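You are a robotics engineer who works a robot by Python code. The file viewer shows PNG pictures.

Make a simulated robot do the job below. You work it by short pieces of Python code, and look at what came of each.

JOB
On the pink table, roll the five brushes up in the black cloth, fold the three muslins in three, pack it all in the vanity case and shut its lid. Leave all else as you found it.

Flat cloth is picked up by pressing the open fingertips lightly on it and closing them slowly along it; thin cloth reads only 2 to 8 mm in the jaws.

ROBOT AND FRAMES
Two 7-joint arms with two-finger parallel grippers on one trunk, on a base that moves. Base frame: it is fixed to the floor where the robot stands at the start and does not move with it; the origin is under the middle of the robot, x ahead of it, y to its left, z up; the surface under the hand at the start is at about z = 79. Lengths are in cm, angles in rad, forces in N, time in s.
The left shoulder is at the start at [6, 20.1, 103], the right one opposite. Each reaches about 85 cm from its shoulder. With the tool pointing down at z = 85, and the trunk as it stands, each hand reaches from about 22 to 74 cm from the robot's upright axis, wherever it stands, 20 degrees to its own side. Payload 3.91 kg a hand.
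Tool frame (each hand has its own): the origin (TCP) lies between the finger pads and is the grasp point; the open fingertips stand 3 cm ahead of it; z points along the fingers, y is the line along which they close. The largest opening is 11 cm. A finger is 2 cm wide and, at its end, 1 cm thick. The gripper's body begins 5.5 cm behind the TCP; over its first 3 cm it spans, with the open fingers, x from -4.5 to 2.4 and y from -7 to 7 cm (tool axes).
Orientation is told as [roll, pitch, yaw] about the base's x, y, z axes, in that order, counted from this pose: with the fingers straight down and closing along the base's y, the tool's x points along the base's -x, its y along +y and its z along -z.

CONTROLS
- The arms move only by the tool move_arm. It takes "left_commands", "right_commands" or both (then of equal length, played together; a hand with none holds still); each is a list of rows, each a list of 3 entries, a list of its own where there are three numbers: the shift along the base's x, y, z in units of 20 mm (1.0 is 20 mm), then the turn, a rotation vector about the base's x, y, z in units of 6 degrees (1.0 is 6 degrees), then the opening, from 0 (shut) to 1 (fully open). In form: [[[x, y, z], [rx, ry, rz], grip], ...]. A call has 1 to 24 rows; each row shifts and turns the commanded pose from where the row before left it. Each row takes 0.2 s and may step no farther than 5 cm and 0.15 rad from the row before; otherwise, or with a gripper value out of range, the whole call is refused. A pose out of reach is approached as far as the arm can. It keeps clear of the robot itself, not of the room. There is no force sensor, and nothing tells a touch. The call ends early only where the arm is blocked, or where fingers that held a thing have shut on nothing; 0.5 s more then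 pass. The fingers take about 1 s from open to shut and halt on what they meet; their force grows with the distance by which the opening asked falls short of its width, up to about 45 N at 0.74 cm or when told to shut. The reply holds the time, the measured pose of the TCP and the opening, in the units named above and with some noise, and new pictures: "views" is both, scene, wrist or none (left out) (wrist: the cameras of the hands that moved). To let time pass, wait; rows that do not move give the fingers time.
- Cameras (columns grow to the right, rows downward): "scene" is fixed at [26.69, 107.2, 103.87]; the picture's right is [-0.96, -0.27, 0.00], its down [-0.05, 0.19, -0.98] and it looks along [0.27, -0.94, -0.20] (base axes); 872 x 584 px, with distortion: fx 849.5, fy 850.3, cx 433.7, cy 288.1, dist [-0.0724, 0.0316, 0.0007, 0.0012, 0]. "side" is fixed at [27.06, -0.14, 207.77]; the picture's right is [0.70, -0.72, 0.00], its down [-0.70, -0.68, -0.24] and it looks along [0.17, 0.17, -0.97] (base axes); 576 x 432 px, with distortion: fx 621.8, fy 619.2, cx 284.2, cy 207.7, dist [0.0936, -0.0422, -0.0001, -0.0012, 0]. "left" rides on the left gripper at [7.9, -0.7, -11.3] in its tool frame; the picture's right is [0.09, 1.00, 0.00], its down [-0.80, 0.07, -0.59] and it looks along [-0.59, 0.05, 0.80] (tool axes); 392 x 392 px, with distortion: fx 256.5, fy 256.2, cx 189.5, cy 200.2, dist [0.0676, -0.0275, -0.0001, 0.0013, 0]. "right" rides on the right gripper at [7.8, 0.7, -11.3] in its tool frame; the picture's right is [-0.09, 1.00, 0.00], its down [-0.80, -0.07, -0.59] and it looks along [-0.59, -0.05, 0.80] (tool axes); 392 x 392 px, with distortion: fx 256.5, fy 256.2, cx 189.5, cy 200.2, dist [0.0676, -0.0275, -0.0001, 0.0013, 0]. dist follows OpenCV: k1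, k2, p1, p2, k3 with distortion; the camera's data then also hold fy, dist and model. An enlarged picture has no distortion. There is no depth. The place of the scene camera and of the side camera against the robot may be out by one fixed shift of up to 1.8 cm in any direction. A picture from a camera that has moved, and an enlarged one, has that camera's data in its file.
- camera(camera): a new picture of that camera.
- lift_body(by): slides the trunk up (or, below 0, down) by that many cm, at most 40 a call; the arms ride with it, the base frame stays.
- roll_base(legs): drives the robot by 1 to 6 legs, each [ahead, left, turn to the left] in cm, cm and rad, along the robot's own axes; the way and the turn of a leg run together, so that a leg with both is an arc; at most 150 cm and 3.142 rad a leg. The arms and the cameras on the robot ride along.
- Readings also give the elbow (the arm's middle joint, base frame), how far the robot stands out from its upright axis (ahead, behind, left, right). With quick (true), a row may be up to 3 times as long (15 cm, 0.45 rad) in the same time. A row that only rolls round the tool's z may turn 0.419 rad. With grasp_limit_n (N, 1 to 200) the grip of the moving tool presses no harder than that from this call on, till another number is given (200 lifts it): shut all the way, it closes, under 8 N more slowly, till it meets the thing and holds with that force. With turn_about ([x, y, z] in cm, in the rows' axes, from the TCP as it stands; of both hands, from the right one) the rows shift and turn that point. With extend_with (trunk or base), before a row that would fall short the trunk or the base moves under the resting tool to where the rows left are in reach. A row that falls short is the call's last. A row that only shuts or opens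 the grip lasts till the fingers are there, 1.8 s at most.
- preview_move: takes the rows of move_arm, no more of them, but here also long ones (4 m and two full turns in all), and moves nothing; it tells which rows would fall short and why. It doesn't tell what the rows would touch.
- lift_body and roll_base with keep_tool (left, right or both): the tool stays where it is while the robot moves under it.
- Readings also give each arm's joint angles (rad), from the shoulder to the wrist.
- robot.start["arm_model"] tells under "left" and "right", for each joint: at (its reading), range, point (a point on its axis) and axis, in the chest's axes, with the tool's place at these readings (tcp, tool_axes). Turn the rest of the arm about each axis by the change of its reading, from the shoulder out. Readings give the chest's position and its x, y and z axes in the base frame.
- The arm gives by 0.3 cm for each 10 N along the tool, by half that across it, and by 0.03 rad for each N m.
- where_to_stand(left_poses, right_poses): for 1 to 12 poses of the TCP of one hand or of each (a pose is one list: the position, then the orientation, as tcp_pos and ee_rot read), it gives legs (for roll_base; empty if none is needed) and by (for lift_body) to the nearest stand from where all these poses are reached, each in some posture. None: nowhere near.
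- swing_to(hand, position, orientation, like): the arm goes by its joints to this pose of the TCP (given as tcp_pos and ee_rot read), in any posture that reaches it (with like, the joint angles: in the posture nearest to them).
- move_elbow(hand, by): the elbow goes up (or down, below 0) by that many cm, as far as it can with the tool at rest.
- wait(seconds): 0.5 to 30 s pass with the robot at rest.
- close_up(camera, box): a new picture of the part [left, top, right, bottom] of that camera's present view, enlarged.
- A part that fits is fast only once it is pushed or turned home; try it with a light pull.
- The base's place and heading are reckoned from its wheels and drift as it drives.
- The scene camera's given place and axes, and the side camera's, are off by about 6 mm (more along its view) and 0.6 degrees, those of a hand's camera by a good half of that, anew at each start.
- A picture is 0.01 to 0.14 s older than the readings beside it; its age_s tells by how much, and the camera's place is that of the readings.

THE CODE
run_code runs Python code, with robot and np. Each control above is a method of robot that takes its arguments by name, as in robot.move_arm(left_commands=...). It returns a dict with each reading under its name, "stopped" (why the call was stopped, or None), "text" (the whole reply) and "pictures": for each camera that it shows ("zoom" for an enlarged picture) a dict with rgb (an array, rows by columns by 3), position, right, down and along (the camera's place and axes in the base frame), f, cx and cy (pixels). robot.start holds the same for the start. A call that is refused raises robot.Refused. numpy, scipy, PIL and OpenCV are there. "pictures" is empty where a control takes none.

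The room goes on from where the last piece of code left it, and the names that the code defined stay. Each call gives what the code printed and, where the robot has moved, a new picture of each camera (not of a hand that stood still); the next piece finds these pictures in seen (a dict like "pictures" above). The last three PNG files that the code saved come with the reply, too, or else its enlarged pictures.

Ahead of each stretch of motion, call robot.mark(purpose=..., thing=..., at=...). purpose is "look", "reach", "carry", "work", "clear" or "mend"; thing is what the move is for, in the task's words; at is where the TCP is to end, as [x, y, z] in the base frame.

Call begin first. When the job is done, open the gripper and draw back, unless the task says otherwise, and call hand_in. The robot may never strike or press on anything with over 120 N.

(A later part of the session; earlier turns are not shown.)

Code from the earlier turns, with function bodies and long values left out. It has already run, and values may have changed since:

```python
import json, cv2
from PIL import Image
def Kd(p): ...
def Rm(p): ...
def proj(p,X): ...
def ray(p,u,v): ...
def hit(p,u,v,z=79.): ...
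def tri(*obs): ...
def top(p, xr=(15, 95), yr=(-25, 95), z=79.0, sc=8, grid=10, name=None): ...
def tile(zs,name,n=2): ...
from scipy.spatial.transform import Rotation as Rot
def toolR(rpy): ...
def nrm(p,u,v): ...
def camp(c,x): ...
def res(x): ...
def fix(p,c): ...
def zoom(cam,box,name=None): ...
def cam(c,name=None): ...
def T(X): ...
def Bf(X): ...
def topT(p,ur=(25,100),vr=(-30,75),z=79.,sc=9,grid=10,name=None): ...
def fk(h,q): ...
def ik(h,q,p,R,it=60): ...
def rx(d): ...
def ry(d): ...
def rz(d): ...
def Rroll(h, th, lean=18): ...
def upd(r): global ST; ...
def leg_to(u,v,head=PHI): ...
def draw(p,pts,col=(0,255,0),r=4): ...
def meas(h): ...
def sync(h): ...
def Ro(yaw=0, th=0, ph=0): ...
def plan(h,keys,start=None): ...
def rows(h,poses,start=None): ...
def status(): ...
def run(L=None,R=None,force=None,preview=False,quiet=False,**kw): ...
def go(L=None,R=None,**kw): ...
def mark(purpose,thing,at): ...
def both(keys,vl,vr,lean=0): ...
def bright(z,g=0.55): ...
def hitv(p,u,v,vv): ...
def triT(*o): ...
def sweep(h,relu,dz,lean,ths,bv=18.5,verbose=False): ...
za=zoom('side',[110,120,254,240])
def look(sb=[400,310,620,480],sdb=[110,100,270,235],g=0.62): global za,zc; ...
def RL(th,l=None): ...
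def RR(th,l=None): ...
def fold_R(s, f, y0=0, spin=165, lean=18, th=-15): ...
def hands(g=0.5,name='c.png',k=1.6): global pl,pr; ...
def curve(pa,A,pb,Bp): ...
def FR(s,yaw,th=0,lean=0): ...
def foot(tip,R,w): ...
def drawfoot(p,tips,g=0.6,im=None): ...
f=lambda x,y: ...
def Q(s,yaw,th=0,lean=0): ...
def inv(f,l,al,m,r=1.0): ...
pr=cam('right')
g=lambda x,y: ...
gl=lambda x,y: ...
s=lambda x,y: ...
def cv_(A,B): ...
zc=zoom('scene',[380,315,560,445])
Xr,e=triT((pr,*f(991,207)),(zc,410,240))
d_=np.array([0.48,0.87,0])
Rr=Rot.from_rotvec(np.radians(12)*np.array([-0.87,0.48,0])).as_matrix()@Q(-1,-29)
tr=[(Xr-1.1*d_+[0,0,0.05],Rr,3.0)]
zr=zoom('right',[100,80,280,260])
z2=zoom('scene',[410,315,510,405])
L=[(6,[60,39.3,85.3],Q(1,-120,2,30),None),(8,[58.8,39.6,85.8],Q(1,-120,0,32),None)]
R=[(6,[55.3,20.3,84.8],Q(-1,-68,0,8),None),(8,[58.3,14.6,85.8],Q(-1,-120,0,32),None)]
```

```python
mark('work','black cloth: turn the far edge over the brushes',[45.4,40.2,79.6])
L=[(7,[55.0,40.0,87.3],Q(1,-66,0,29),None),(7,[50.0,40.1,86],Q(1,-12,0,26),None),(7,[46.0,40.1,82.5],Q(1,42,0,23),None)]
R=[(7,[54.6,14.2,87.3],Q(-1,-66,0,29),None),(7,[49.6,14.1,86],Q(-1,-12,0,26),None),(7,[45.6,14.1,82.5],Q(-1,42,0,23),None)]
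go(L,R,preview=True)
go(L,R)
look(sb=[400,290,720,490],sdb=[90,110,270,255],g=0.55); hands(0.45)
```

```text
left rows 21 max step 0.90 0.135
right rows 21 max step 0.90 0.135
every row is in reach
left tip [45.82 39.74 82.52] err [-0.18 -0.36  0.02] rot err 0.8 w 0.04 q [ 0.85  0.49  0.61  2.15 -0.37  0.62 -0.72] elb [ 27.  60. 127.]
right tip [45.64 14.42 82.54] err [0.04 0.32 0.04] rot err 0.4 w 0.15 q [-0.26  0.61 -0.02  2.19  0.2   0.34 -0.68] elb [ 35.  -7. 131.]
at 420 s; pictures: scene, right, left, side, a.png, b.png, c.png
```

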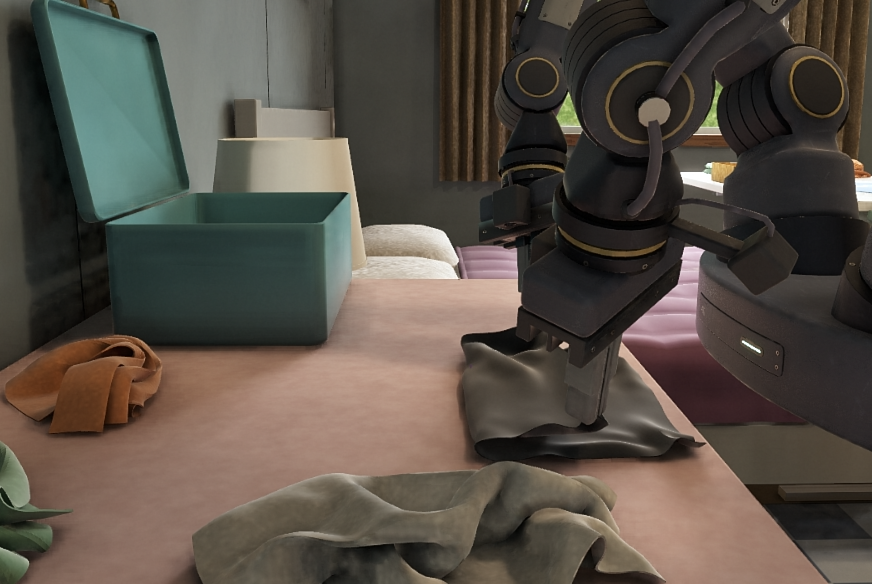

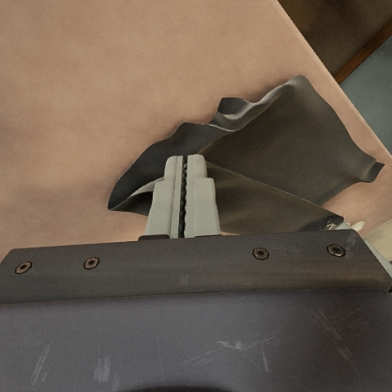

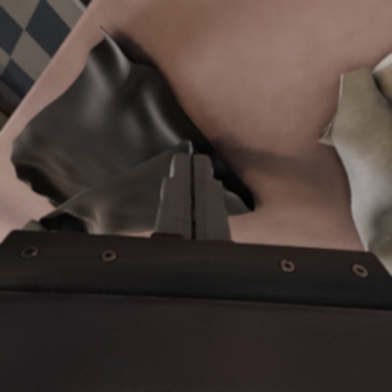

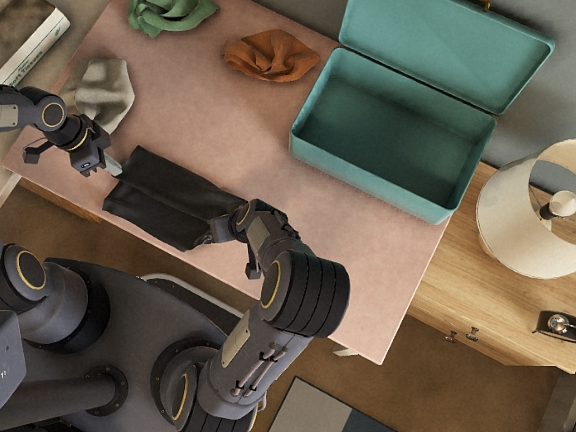

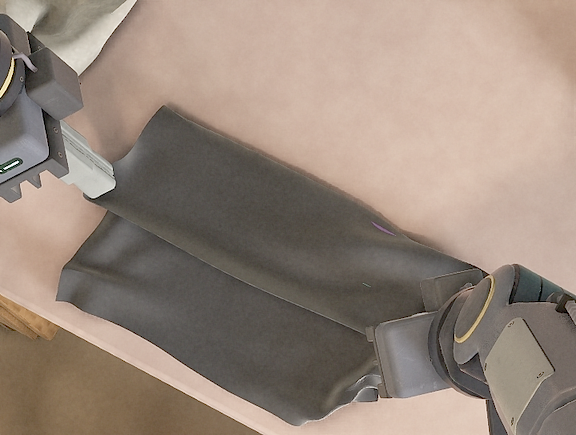

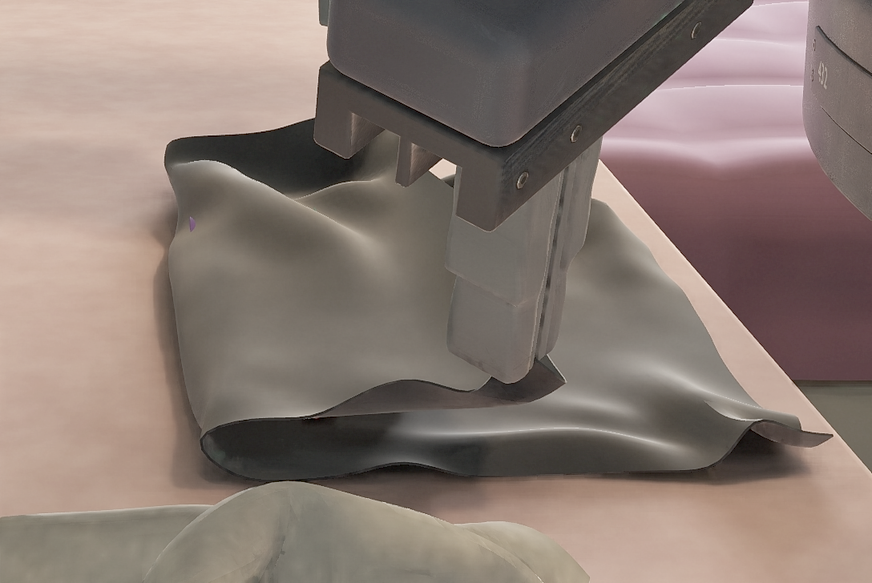

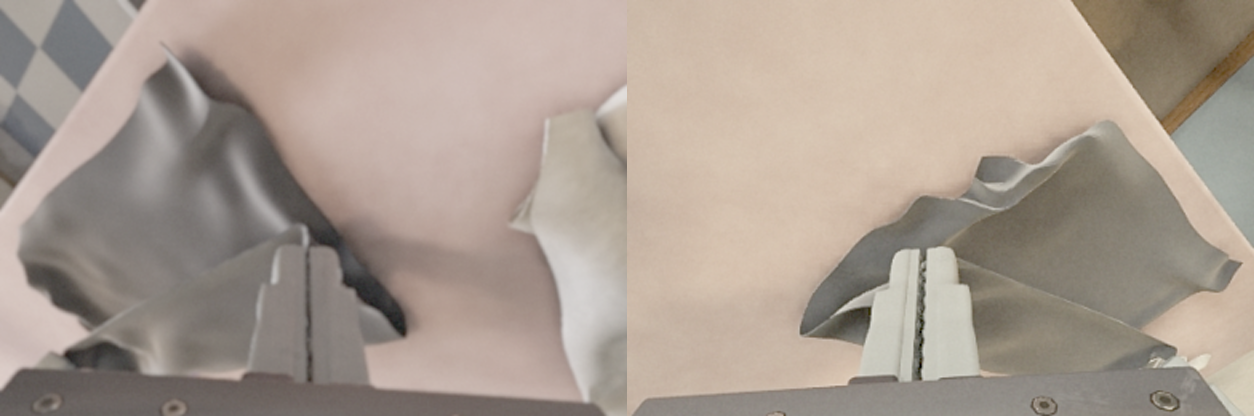

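```python
print('purple',triT((za,382,228),(zc,192,224)),'teal',T(hit(za,367,284,80.5)))
for p in[(165,107),(250,150),(330,190),(400,233),(480,270)]: print('fold',T(hit(za,*p,79.9)))
for p in[(90,197),(160,237),(250,282),(365,333)]: print('edge',T(hit(za,*p,82.4)))
for p in[(57,300),(130,333),(200,370),(295,425)]: print('near edge',T(hit(za,*p,79.3)))
z2=zoom('scene',[470,390,630,470]); Image.fromarray(bright(z2,0.4)).save('b.png')
```

```text
purple (array([52.52, 21.57, 80.16]), [0.01, 0.01]) teal [48.42 20.42 80.5 ]
fold [53.25 39.91 79.9 ]
fold [53.27 32.84 79.9 ]
fold [53.33 26.29 79.9 ]
fold [52.86 20.33 79.9 ]
fold [53.1  14.02 79.9 ]
edge [44.58 40.15 82.4 ]
edge [44.36 34.34 82.4 ]
edge [44.47 27.19 82.4 ]
edge [45.  18.4 82.4]
near edge [37.47 39.46 79.3 ]
near edge [37.81 33.67 79.3 ]
near edge [37.81 27.97 79.3 ]
near edge [37.51 20.16 79.3 ]
at 424 s; pictures: b.png
```

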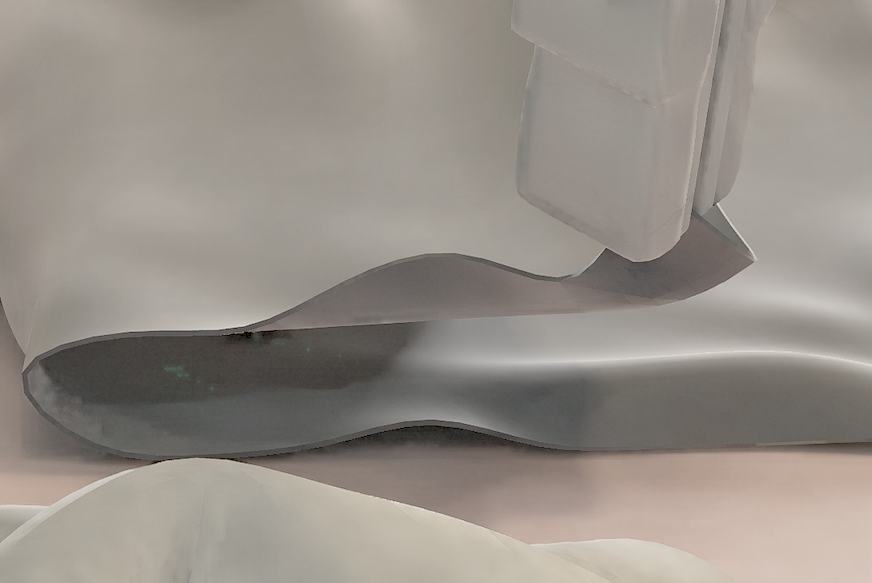

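```python
L=[(7,[45.8,39.7,81.8],Q(1,95,0,22),None),(7,[45.8,39.7,80.6],Q(1,145,0,20),None),(3,[46.0,39.7,79.75],Q(1,158,0,20),None)]
R=[(7,[45.2,14.9,81.8],Q(-1,95,0,22),None),(7,[45.2,14.7,80.6],Q(-1,145,0,20),None),(3,[45.5,14.5,79.75],Q(-1,160,0,20),None)]
go(L,R,preview=True)
go(L,R)
look(sb=[440,330,680,490],sdb=[90,110,270,255],g=0.5); hands(0.45)
```

```text
left rows 17 max step 0.35 0.132
right rows 17 max step 0.37 0.132
every row is in reach
left tip [45.88 39.68 79.82] err [-0.12 -0.02  0.07] rot err 0.3 w 0.01 q [ 1.1   0.75  0.97  2.17 -0.96  0.75 -2.22] elb [ 27.  66. 119.]
right tip [45.5  14.51 79.83] err [0.   0.01 0.08] rot err 0.2 w 0.12 q [-0.01  0.72  0.29  2.18 -0.63  0.32 -1.96] elb [ 39. -11. 127.]
at 429 s; pictures: scene, right, left, side, a.png, b.png, c.png
```

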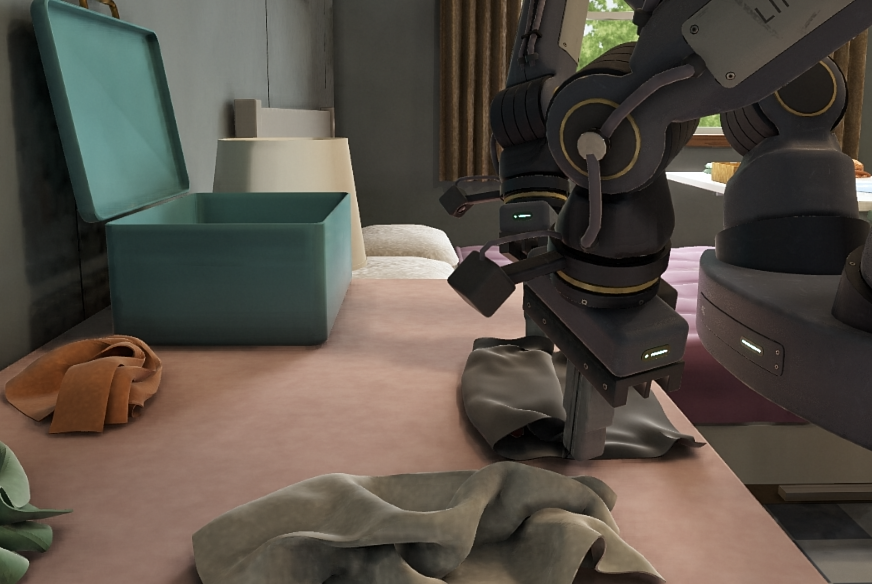

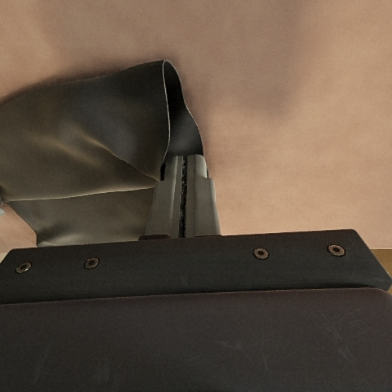

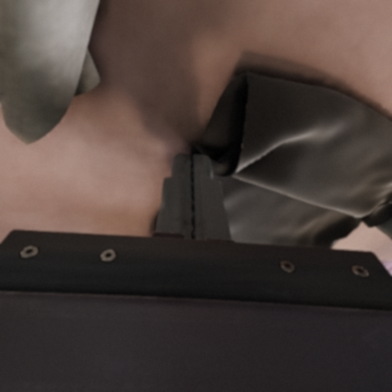

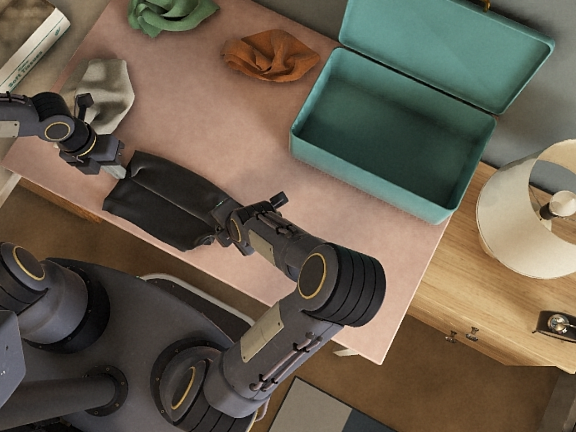

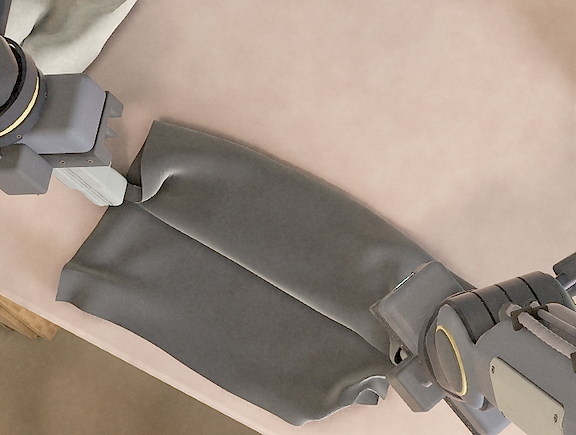

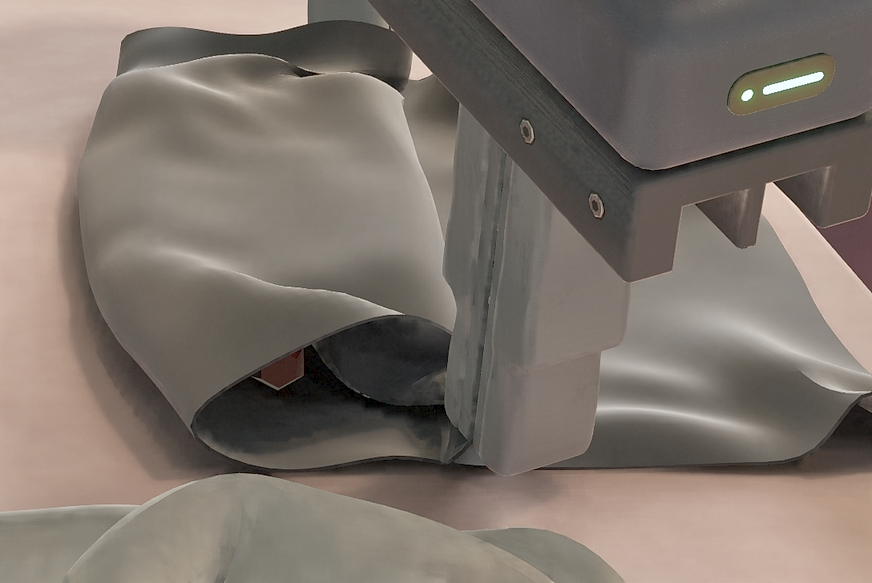

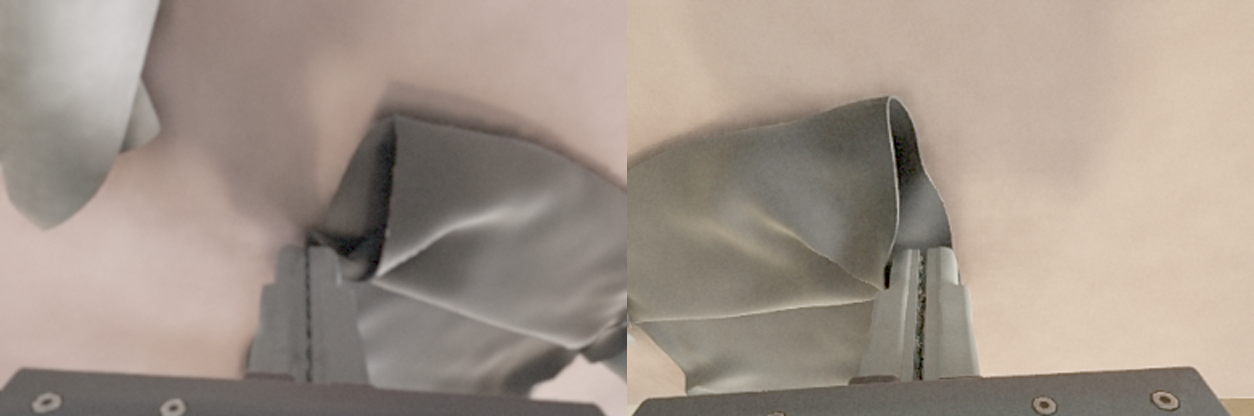

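```python
mark('work','black cloth: draw the first turn tight',[53,39.7,79.7])
L=[(10,[50.3,39.65,79.7],Q(1,176,0,22),None)]
R=[(10,[49.8,14.45,79.7],Q(-1,178,0,22),None)]
go(L,R)
look(sb=[400,330,640,490],sdb=[90,110,270,255],g=0.5); hands(0.45)
```

```text
left tip [50.23 39.61 79.72] err [-0.07 -0.04  0.02] rot err 0.2 w 0.01 q [ 1.07  0.87  1.03  2.01 -0.98  0.87 -2.55] elb [ 29.  67. 116.]
right tip [49.77 14.46 79.88] err [-0.03  0.01  0.18] rot err 0.3 w 0.12 q [ 0.17  0.8   0.46  2.04 -0.7   0.45 -2.3 ] elb [ 40. -14. 124.]
at 432 s; pictures: scene, right, left, side, a.png, b.png, c.png
```

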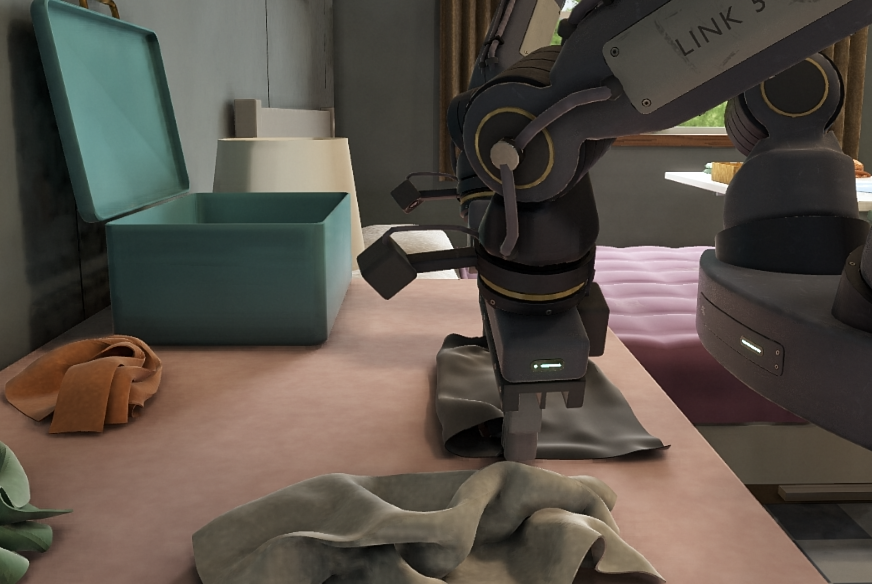

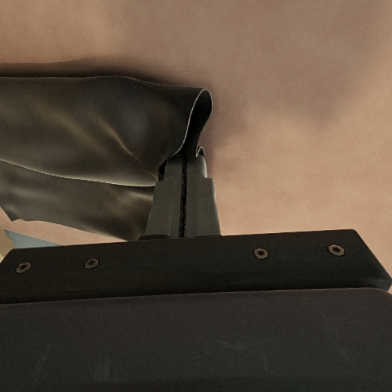

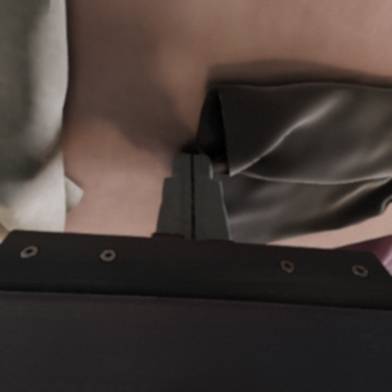

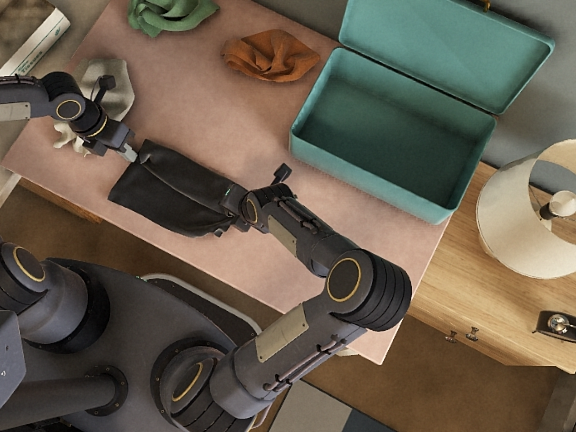

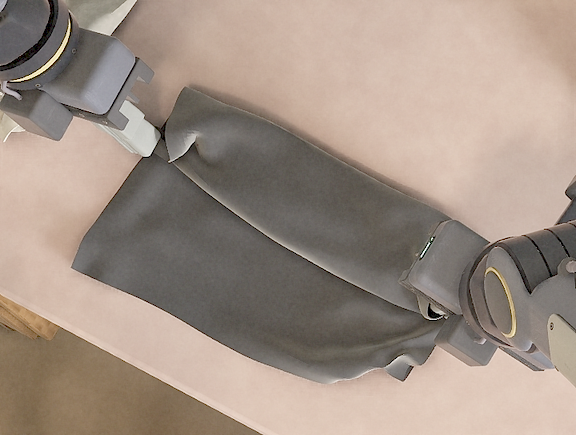

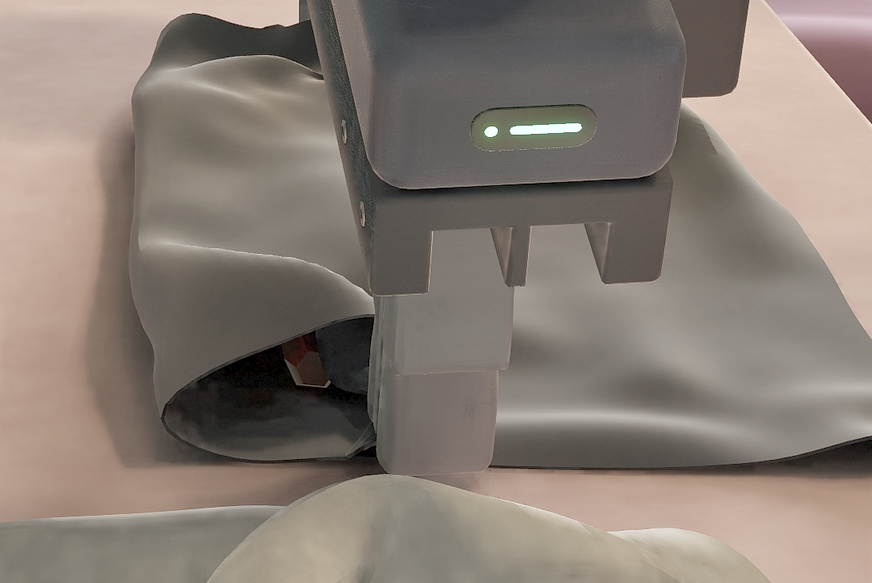

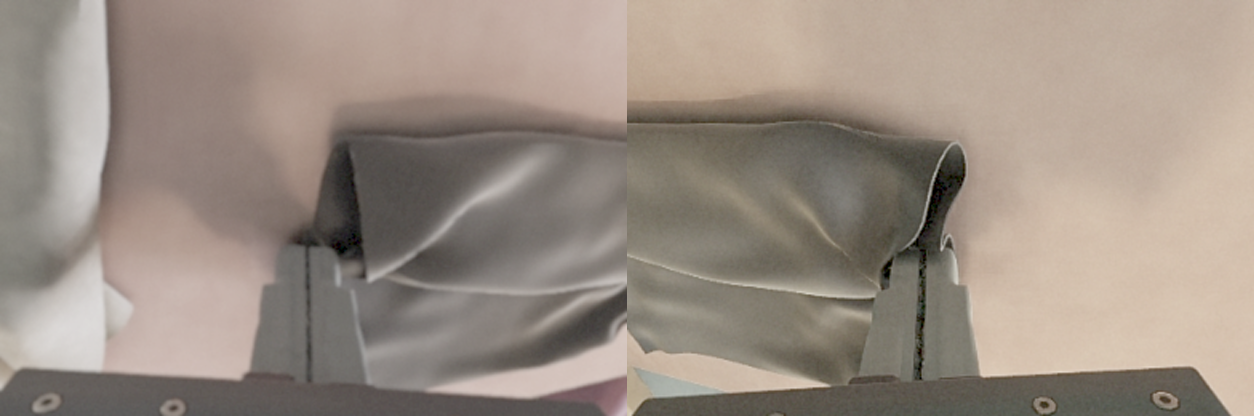

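```python
for p in[(186,87),(250,115),(320,150),(380,183),(440,215)]: print('fold',T(hit(za,*p,80.2)))
for p in[(176,165),(230,210),(290,250),(350,282),(420,313)]: print('front',T(hit(za,*p,80.2)))
for p in[(72,267),(150,305),(220,345),(280,370),(330,383),(404,381)]: print('near edge',T(hit(za,*p,79.3)))
print(hitv(zc,307,365,36.5))
zl=zoom('left',[150,100,270,220]); zr=zoom('right',[120,100,240,220])
tile([cv2.resize(bright(p,0.4),None,fx=1.8,fy=1.8,interpolation=cv2.INTER_CUBIC) for p in(zl,zr)],'c.png')
z1=zoom('side',[110,125,170,175]); Image.fromarray(cv2.resize(bright(z1,0.5),None,fx=1.5,fy=1.5,interpolation=cv2.INTER_CUBIC)).save('a.png')
```

```text
fold [55.2  39.24 80.2 ]
fold [55.5  34.08 80.2 ]
fold [55.53 28.32 80.2 ]
fold [55.37 23.32 80.2 ]
fold [55.27 18.4  80.2 ]
front [49.79 36.84 80.2 ]
front [48.68 31.74 80.2 ]
front [48.11 26.51 80.2 ]
front [48.04 21.62 80.2 ]
front [48.36 16.19 80.2 ]
near edge [40.02 39.79 79.3 ]
near edge [40.2  33.47 79.3 ]
near edge [40.   27.64 79.3 ]
near edge [40.4  23.03 79.3 ]
near edge [41.21 19.48 79.3 ]
near edge [43.73 14.99 79.3 ]
[52.33 36.5  79.82]
at 432 s; pictures: c.png, a.png
```

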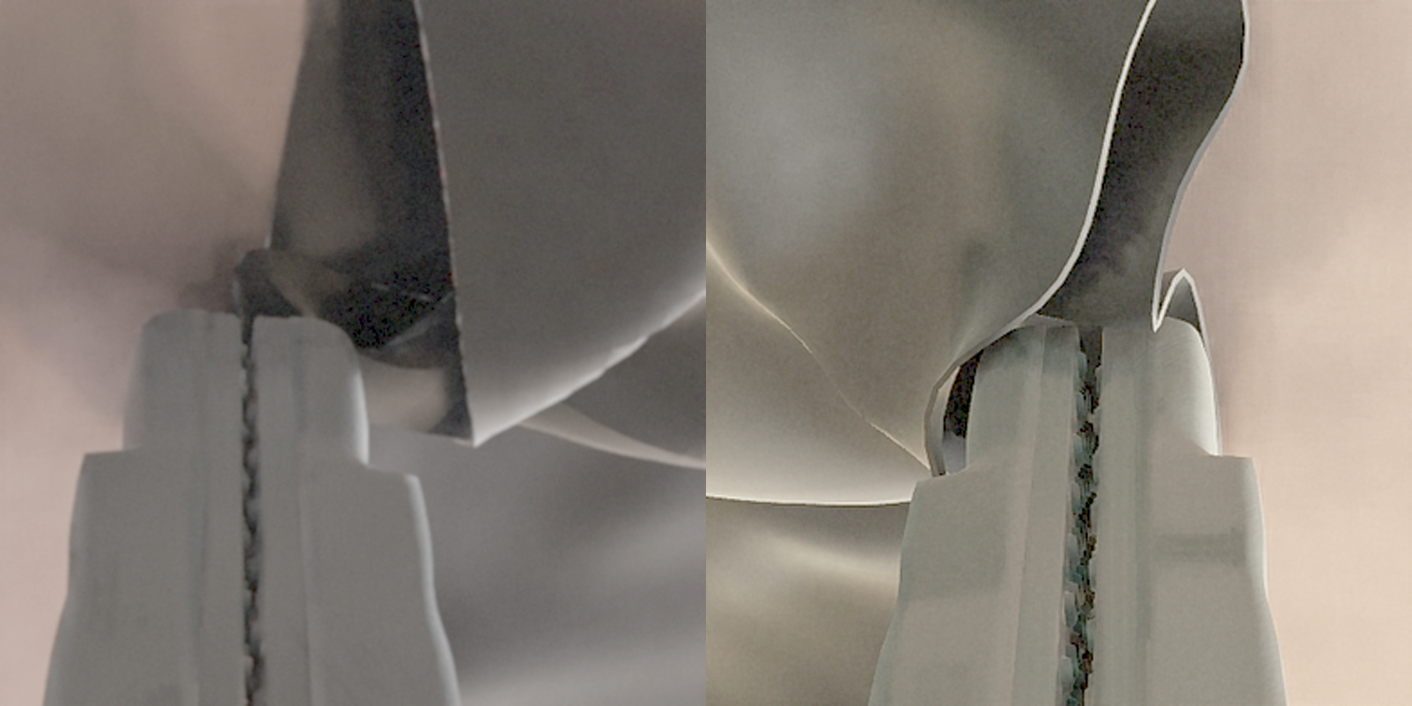

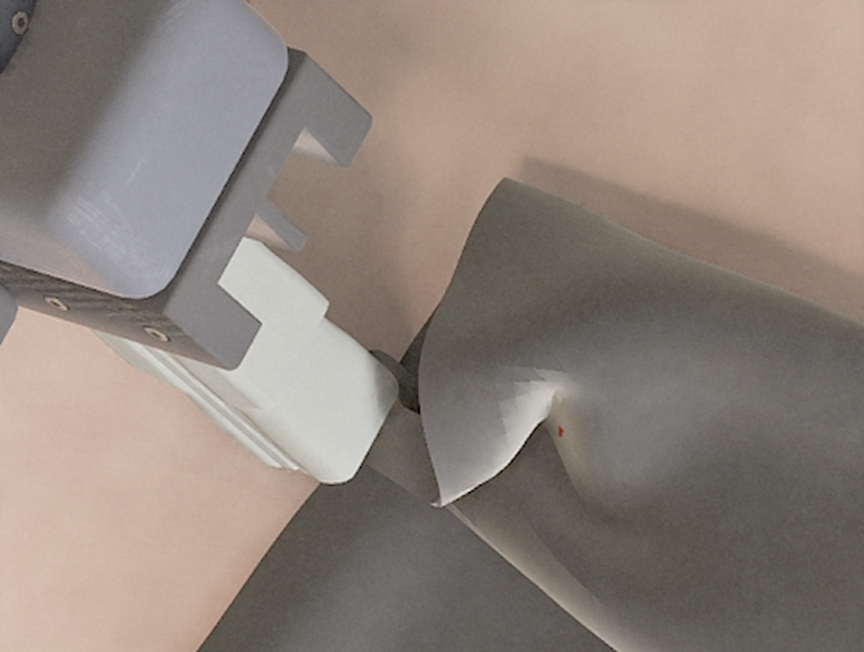

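```python
L=[(3,[50.3,39.9,80.2],Q(1,180,0,25),None),(7,[52.6,39.95,80.25],Q(1,186,0,27),None)]
R=[(3,[49.8,14.2,80.35],Q(-1,182,0,25),None),(7,[52.3,14.15,80.4],Q(-1,188,0,27),None)]
go(L,R,preview=True)
go(L,R)
look(sb=[400,330,640,490],sdb=[90,110,270,255],g=0.5); hands(0.45)
```

```text
left rows 10 max step 0.46 0.029
right rows 10 max step 0.50 0.029
every row is in reach
left tip [52.52 39.94 80.32] err [-0.08 -0.01  0.07] rot err 0.2 w 0.01 q [ 1.11  0.96  1.1   1.9  -0.93  0.95 -2.82] elb [ 29.  68. 112.]
right tip [52.31 14.14 80.37] err [ 0.01 -0.01 -0.03] rot err 0.2 w 0.12 q [ 0.34  0.86  0.61  1.96 -0.7   0.51 -2.58] elb [ 40. -18. 121.]
at 434 s; pictures: scene, right, left, side, a.png, b.png, c.png
```

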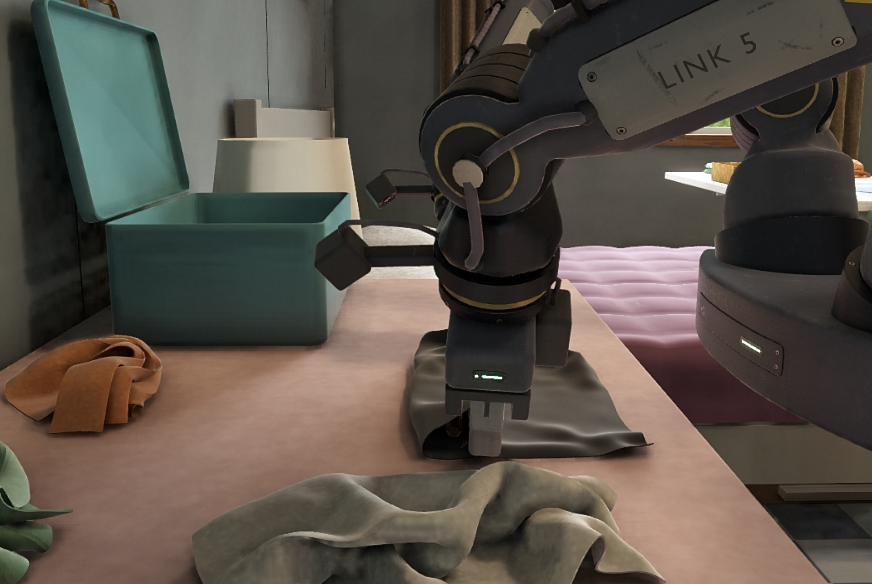

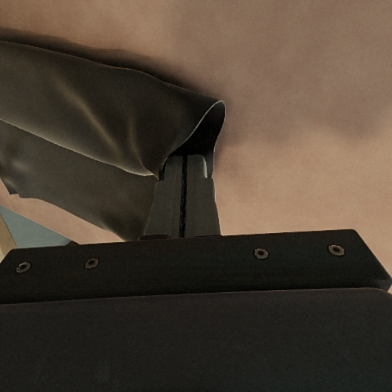

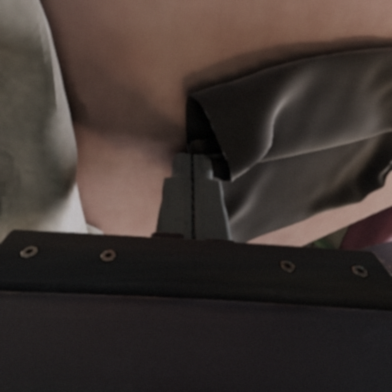

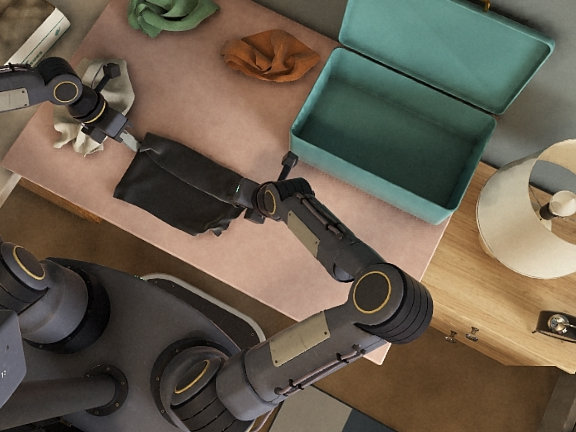

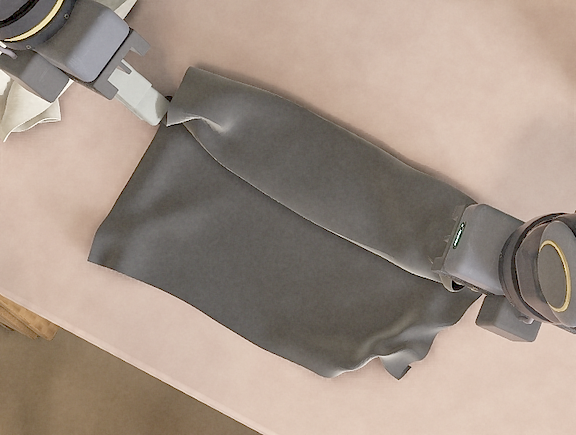

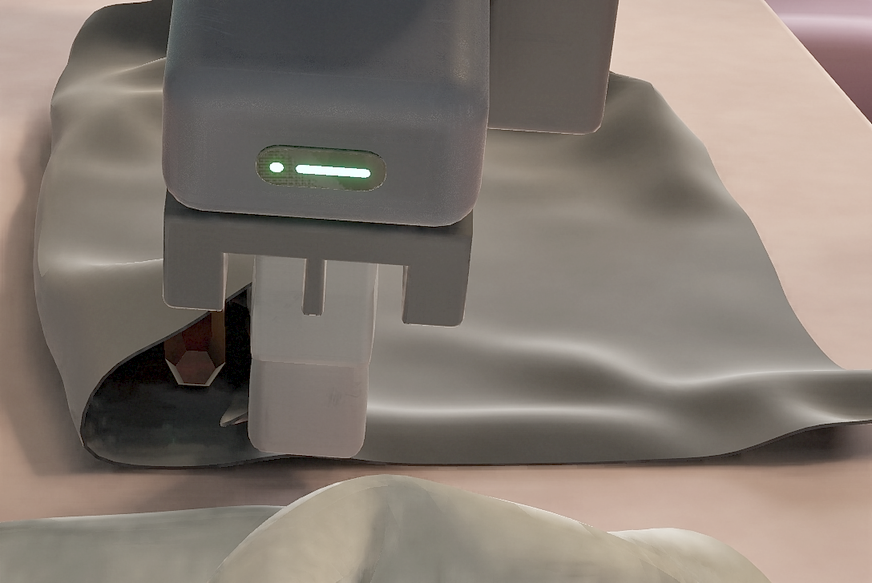

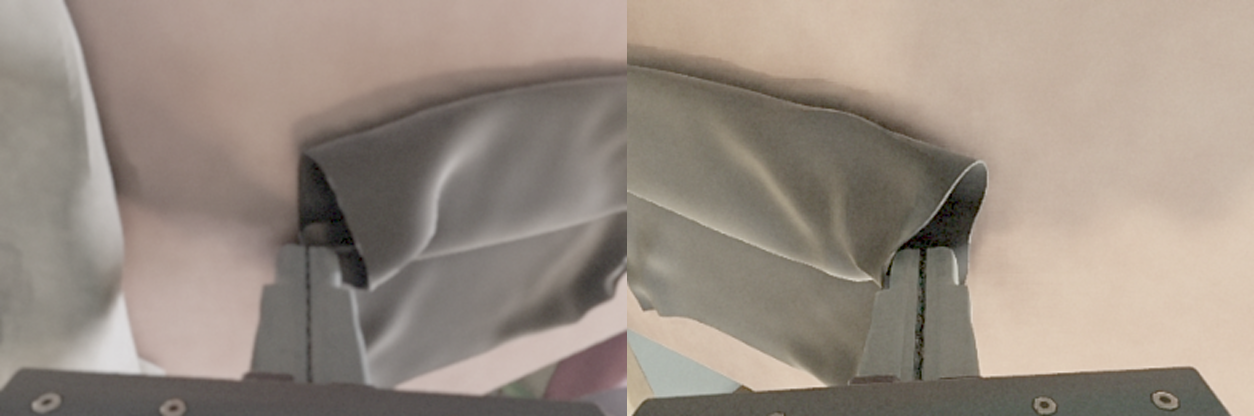

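```python
def pts(n,P,z,p=None): print(n,[tuple(T(hit(p or za,*q,z))[:2].round(1).tolist()) for q in P])
pts('fold',[(190,67),(270,92),(330,124),(400,160),(465,195)],80.2)
pts('front',[(186,125),(225,167),(290,210),(350,240),(430,278)],80.2)
pts('near',[(88,260),(170,295),(240,338),(290,360),(330,377),(398,379)],79.3)
print(hitv(zc,195,365,36.5))
```

```text
fold [(56.7, 39.8), (57.7, 33.7), (57.6, 28.7), (57.5, 22.9), (57.4, 17.5)]
front [(52.7, 37.8), (51.3, 33.7), (50.7, 28.0), (50.7, 23.1), (50.9, 16.8)]
near [(41.0, 39.1), (41.5, 32.6), (41.1, 26.7), (41.3, 22.8), (41.6, 19.7), (43.7, 15.4)]
[54.54 36.5  79.83]
at 434 s; pictures: none, as the robot has not moved
```

```python
L=[(3,[52.7,40.35,80.3],Q(1,186,-2,27),None),(8,[55.0,40.35,80.35],Q(1,186,-7,27),None)]
R=[(3,[52.4,13.75,80.4],Q(-1,190,-2,27),None),(8,[54.8,13.75,80.45],Q(-1,192,-8,27),None)]
go(L,R,preview=True)
go(L,R)
look(sb=[360,330,600,490],sdb=[90,110,270,255],g=0.5); hands(0.45)
```

```text
left rows 11 max step 0.36 0.012
right rows 11 max step 0.37 0.020
every row is in reach
left tip [54.87 40.26 80.32] err [-0.13 -0.09 -0.03] rot err 0.6 w 0.0 q [ 1.13  0.98  1.12  1.9  -0.99  0.87 -2.85] elb [ 29.  68. 112.]
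right tip [54.79 13.92 80.45] err [-0.01  0.17 -0.  ] rot err 0.4 w 0.12 q [ 0.32  0.84  0.56  1.98 -0.82  0.39 -2.6 ] elb [ 40. -17. 121.]
at 437 s; pictures: scene, right, left, side, a.png, b.png, c.png
```

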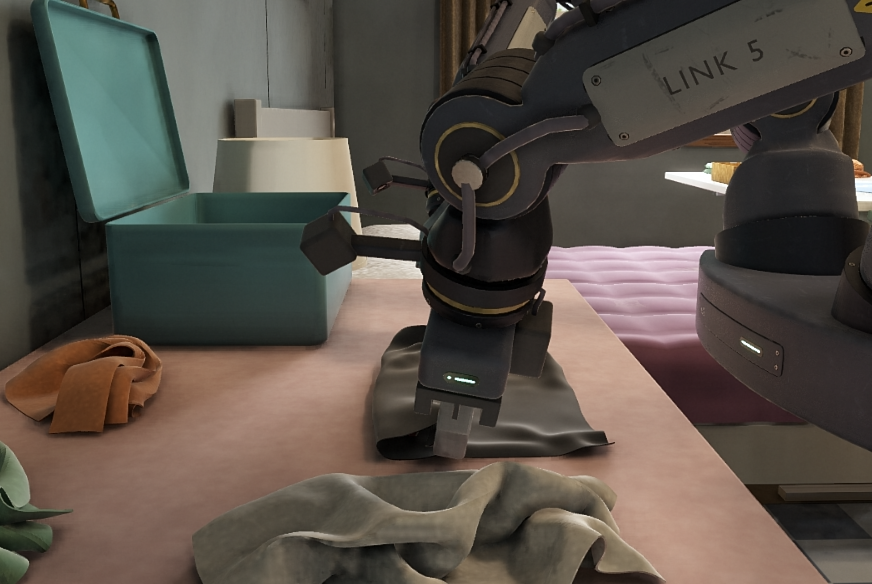

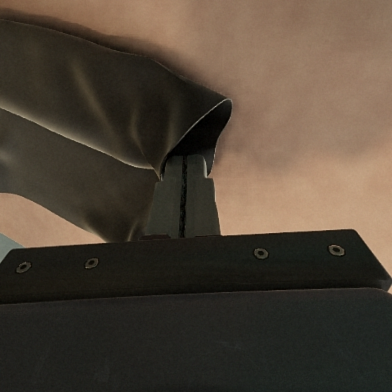

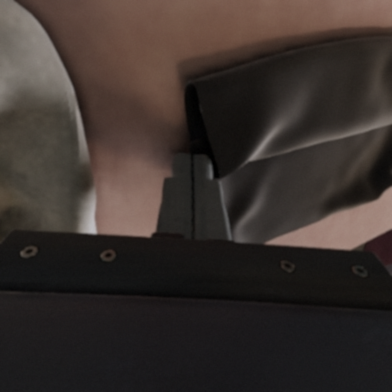

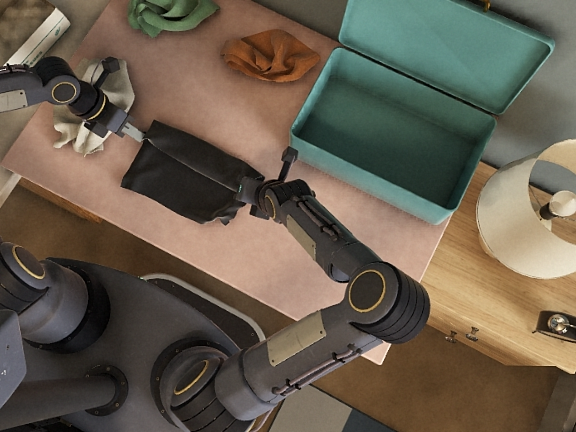

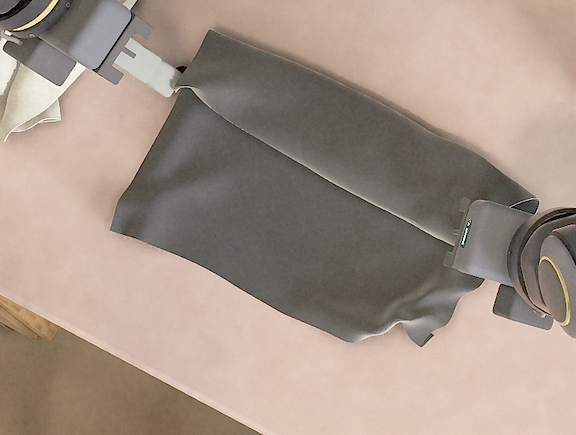

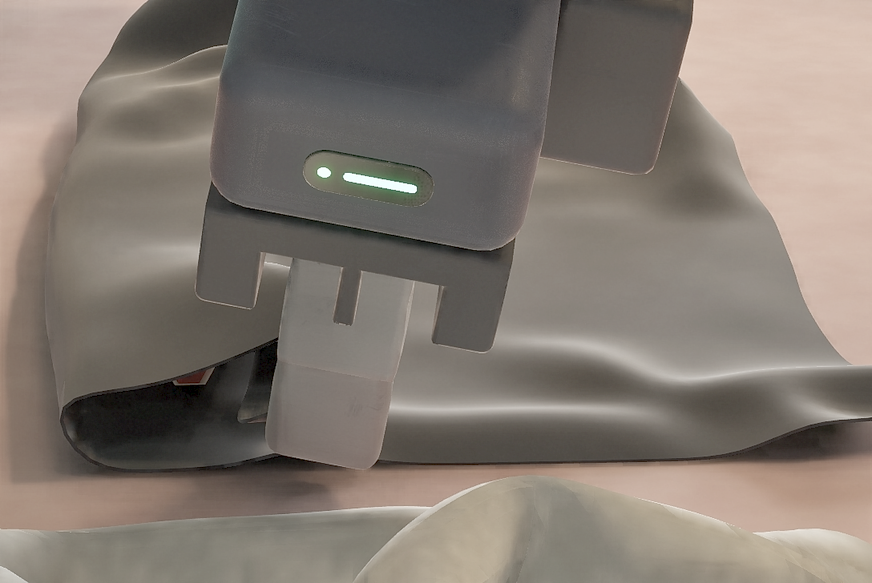

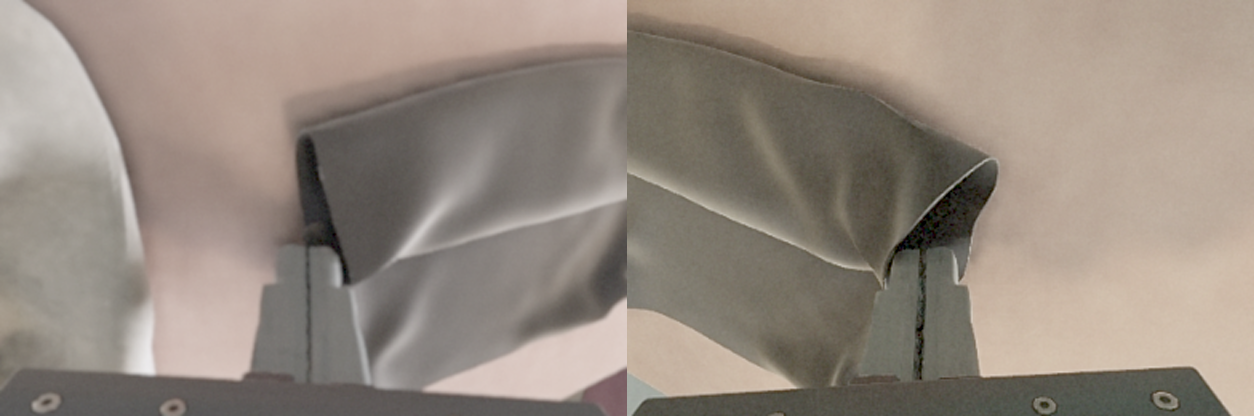

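```python
pts('fold',[(211,30),(290,62),(360,92),(420,124),(480,157),(538,200)],80.2)
pts('front',[(192,88),(235,123),(300,163),(370,202),(450,244)],80.2)
pts('near',[(110,230),(190,262),(260,300),(310,323),(350,342),(420,347)],79.3)
print(hitv(zc,192,365,36.5))
z2=zoom('scene',[365,395,465,465]); Image.fromarray(bright(z2,0.35)).save('b.png')
zl=zoom('left',[150,70,270,190]); zr=zoom('right',[130,80,250,200])
tile([cv2.resize(bright(p,0.35),None,fx=1.8,fy=1.8,interpolation=cv2.INTER_CUBIC) for p in(zl,zr)],'c.png')
```

```text
fold [(59.8, 39.9), (60.3, 33.6), (60.7, 28.0), (60.6, 22.9), (60.4, 18.0), (59.5, 12.8)]
front [(55.3, 38.8), (54.5, 34.7), (54.0, 29.1), (53.8, 23.3), (53.7, 16.7)]
near [(43.6, 38.8), (44.2, 32.6), (44.1, 26.8), (44.3, 22.9), (44.4, 19.7), (46.4, 15.2)]
[57.46 36.5  79.85]
at 437 s; pictures: b.png, c.png
```

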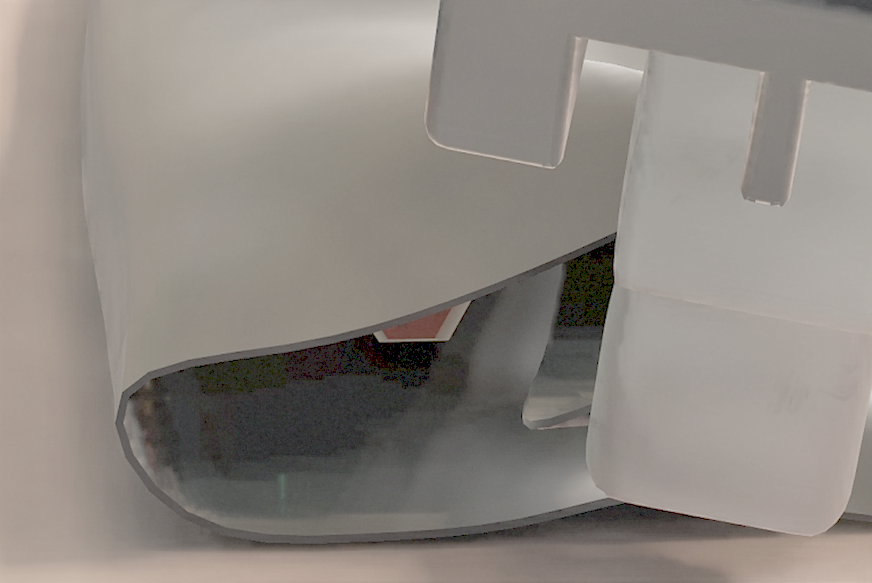

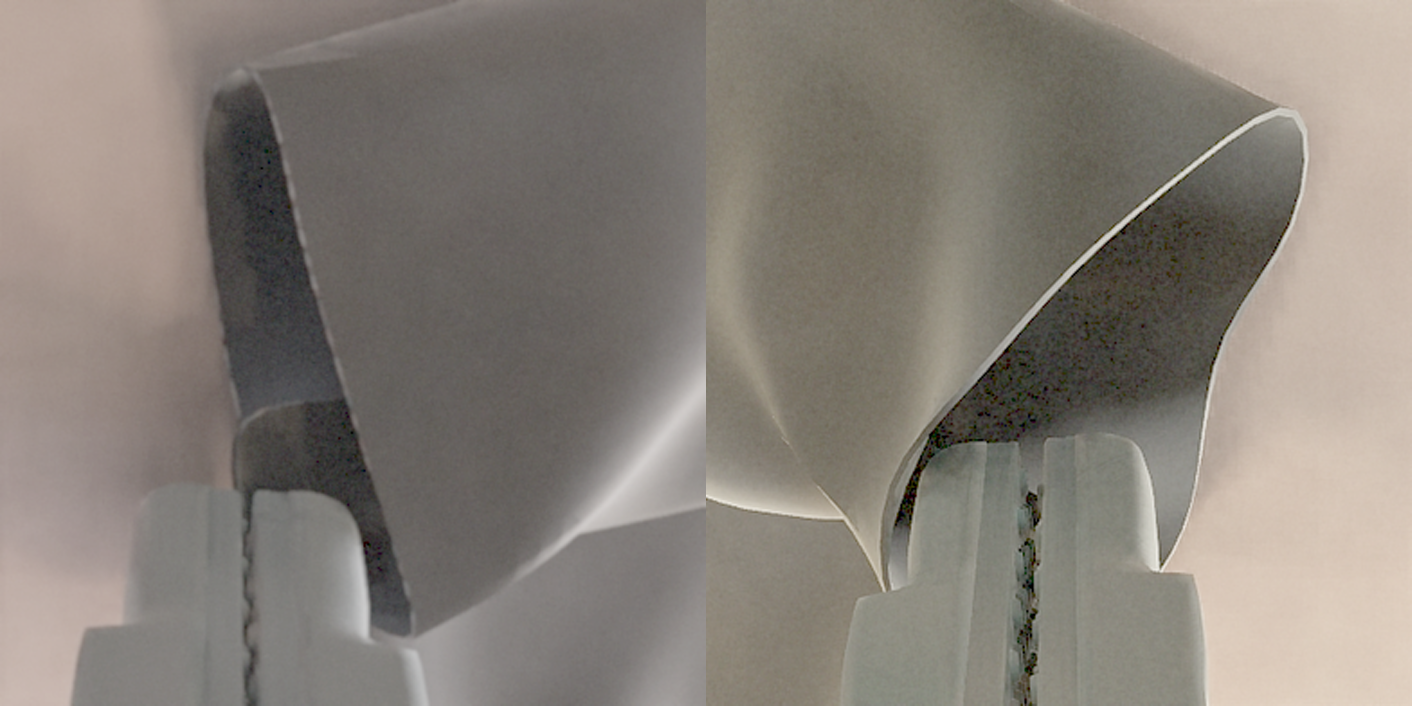

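```python
L=[(4,[55.4,40.3,81.05],Q(1,186,-9,27),None),(6,[56.6,40.3,81.0],Q(1,186,-12,27),None)]
R=[(4,[55.2,13.8,81.15],Q(-1,192,-10,27),None),(6,[56.4,13.8,81.1],Q(-1,194,-14,27),None)]
go(L,R,preview=True)
go(L,R)
look(sb=[340,320,580,480],sdb=[90,110,270,255],g=0.5); hands(0.45)
```

```text
left rows 10 max step 0.24 0.009
right rows 10 max step 0.24 0.015
every row is in reach
left tip [56.5  40.22 80.95] err [-0.1  -0.08 -0.05] rot err 0.6 w 0.0 q [ 1.14  0.98  1.13  1.91 -1.03  0.8  -2.86] elb [ 29.  69. 112.]
right tip [56.35 13.9  81.13] err [-0.05  0.1   0.03] rot err 0.3 w 0.12 q [ 0.26  0.8   0.48  2.   -0.92  0.27 -2.56] elb [ 40. -16. 123.]
at 439 s; pictures: scene, right, left, side, a.png, b.png, c.png
```

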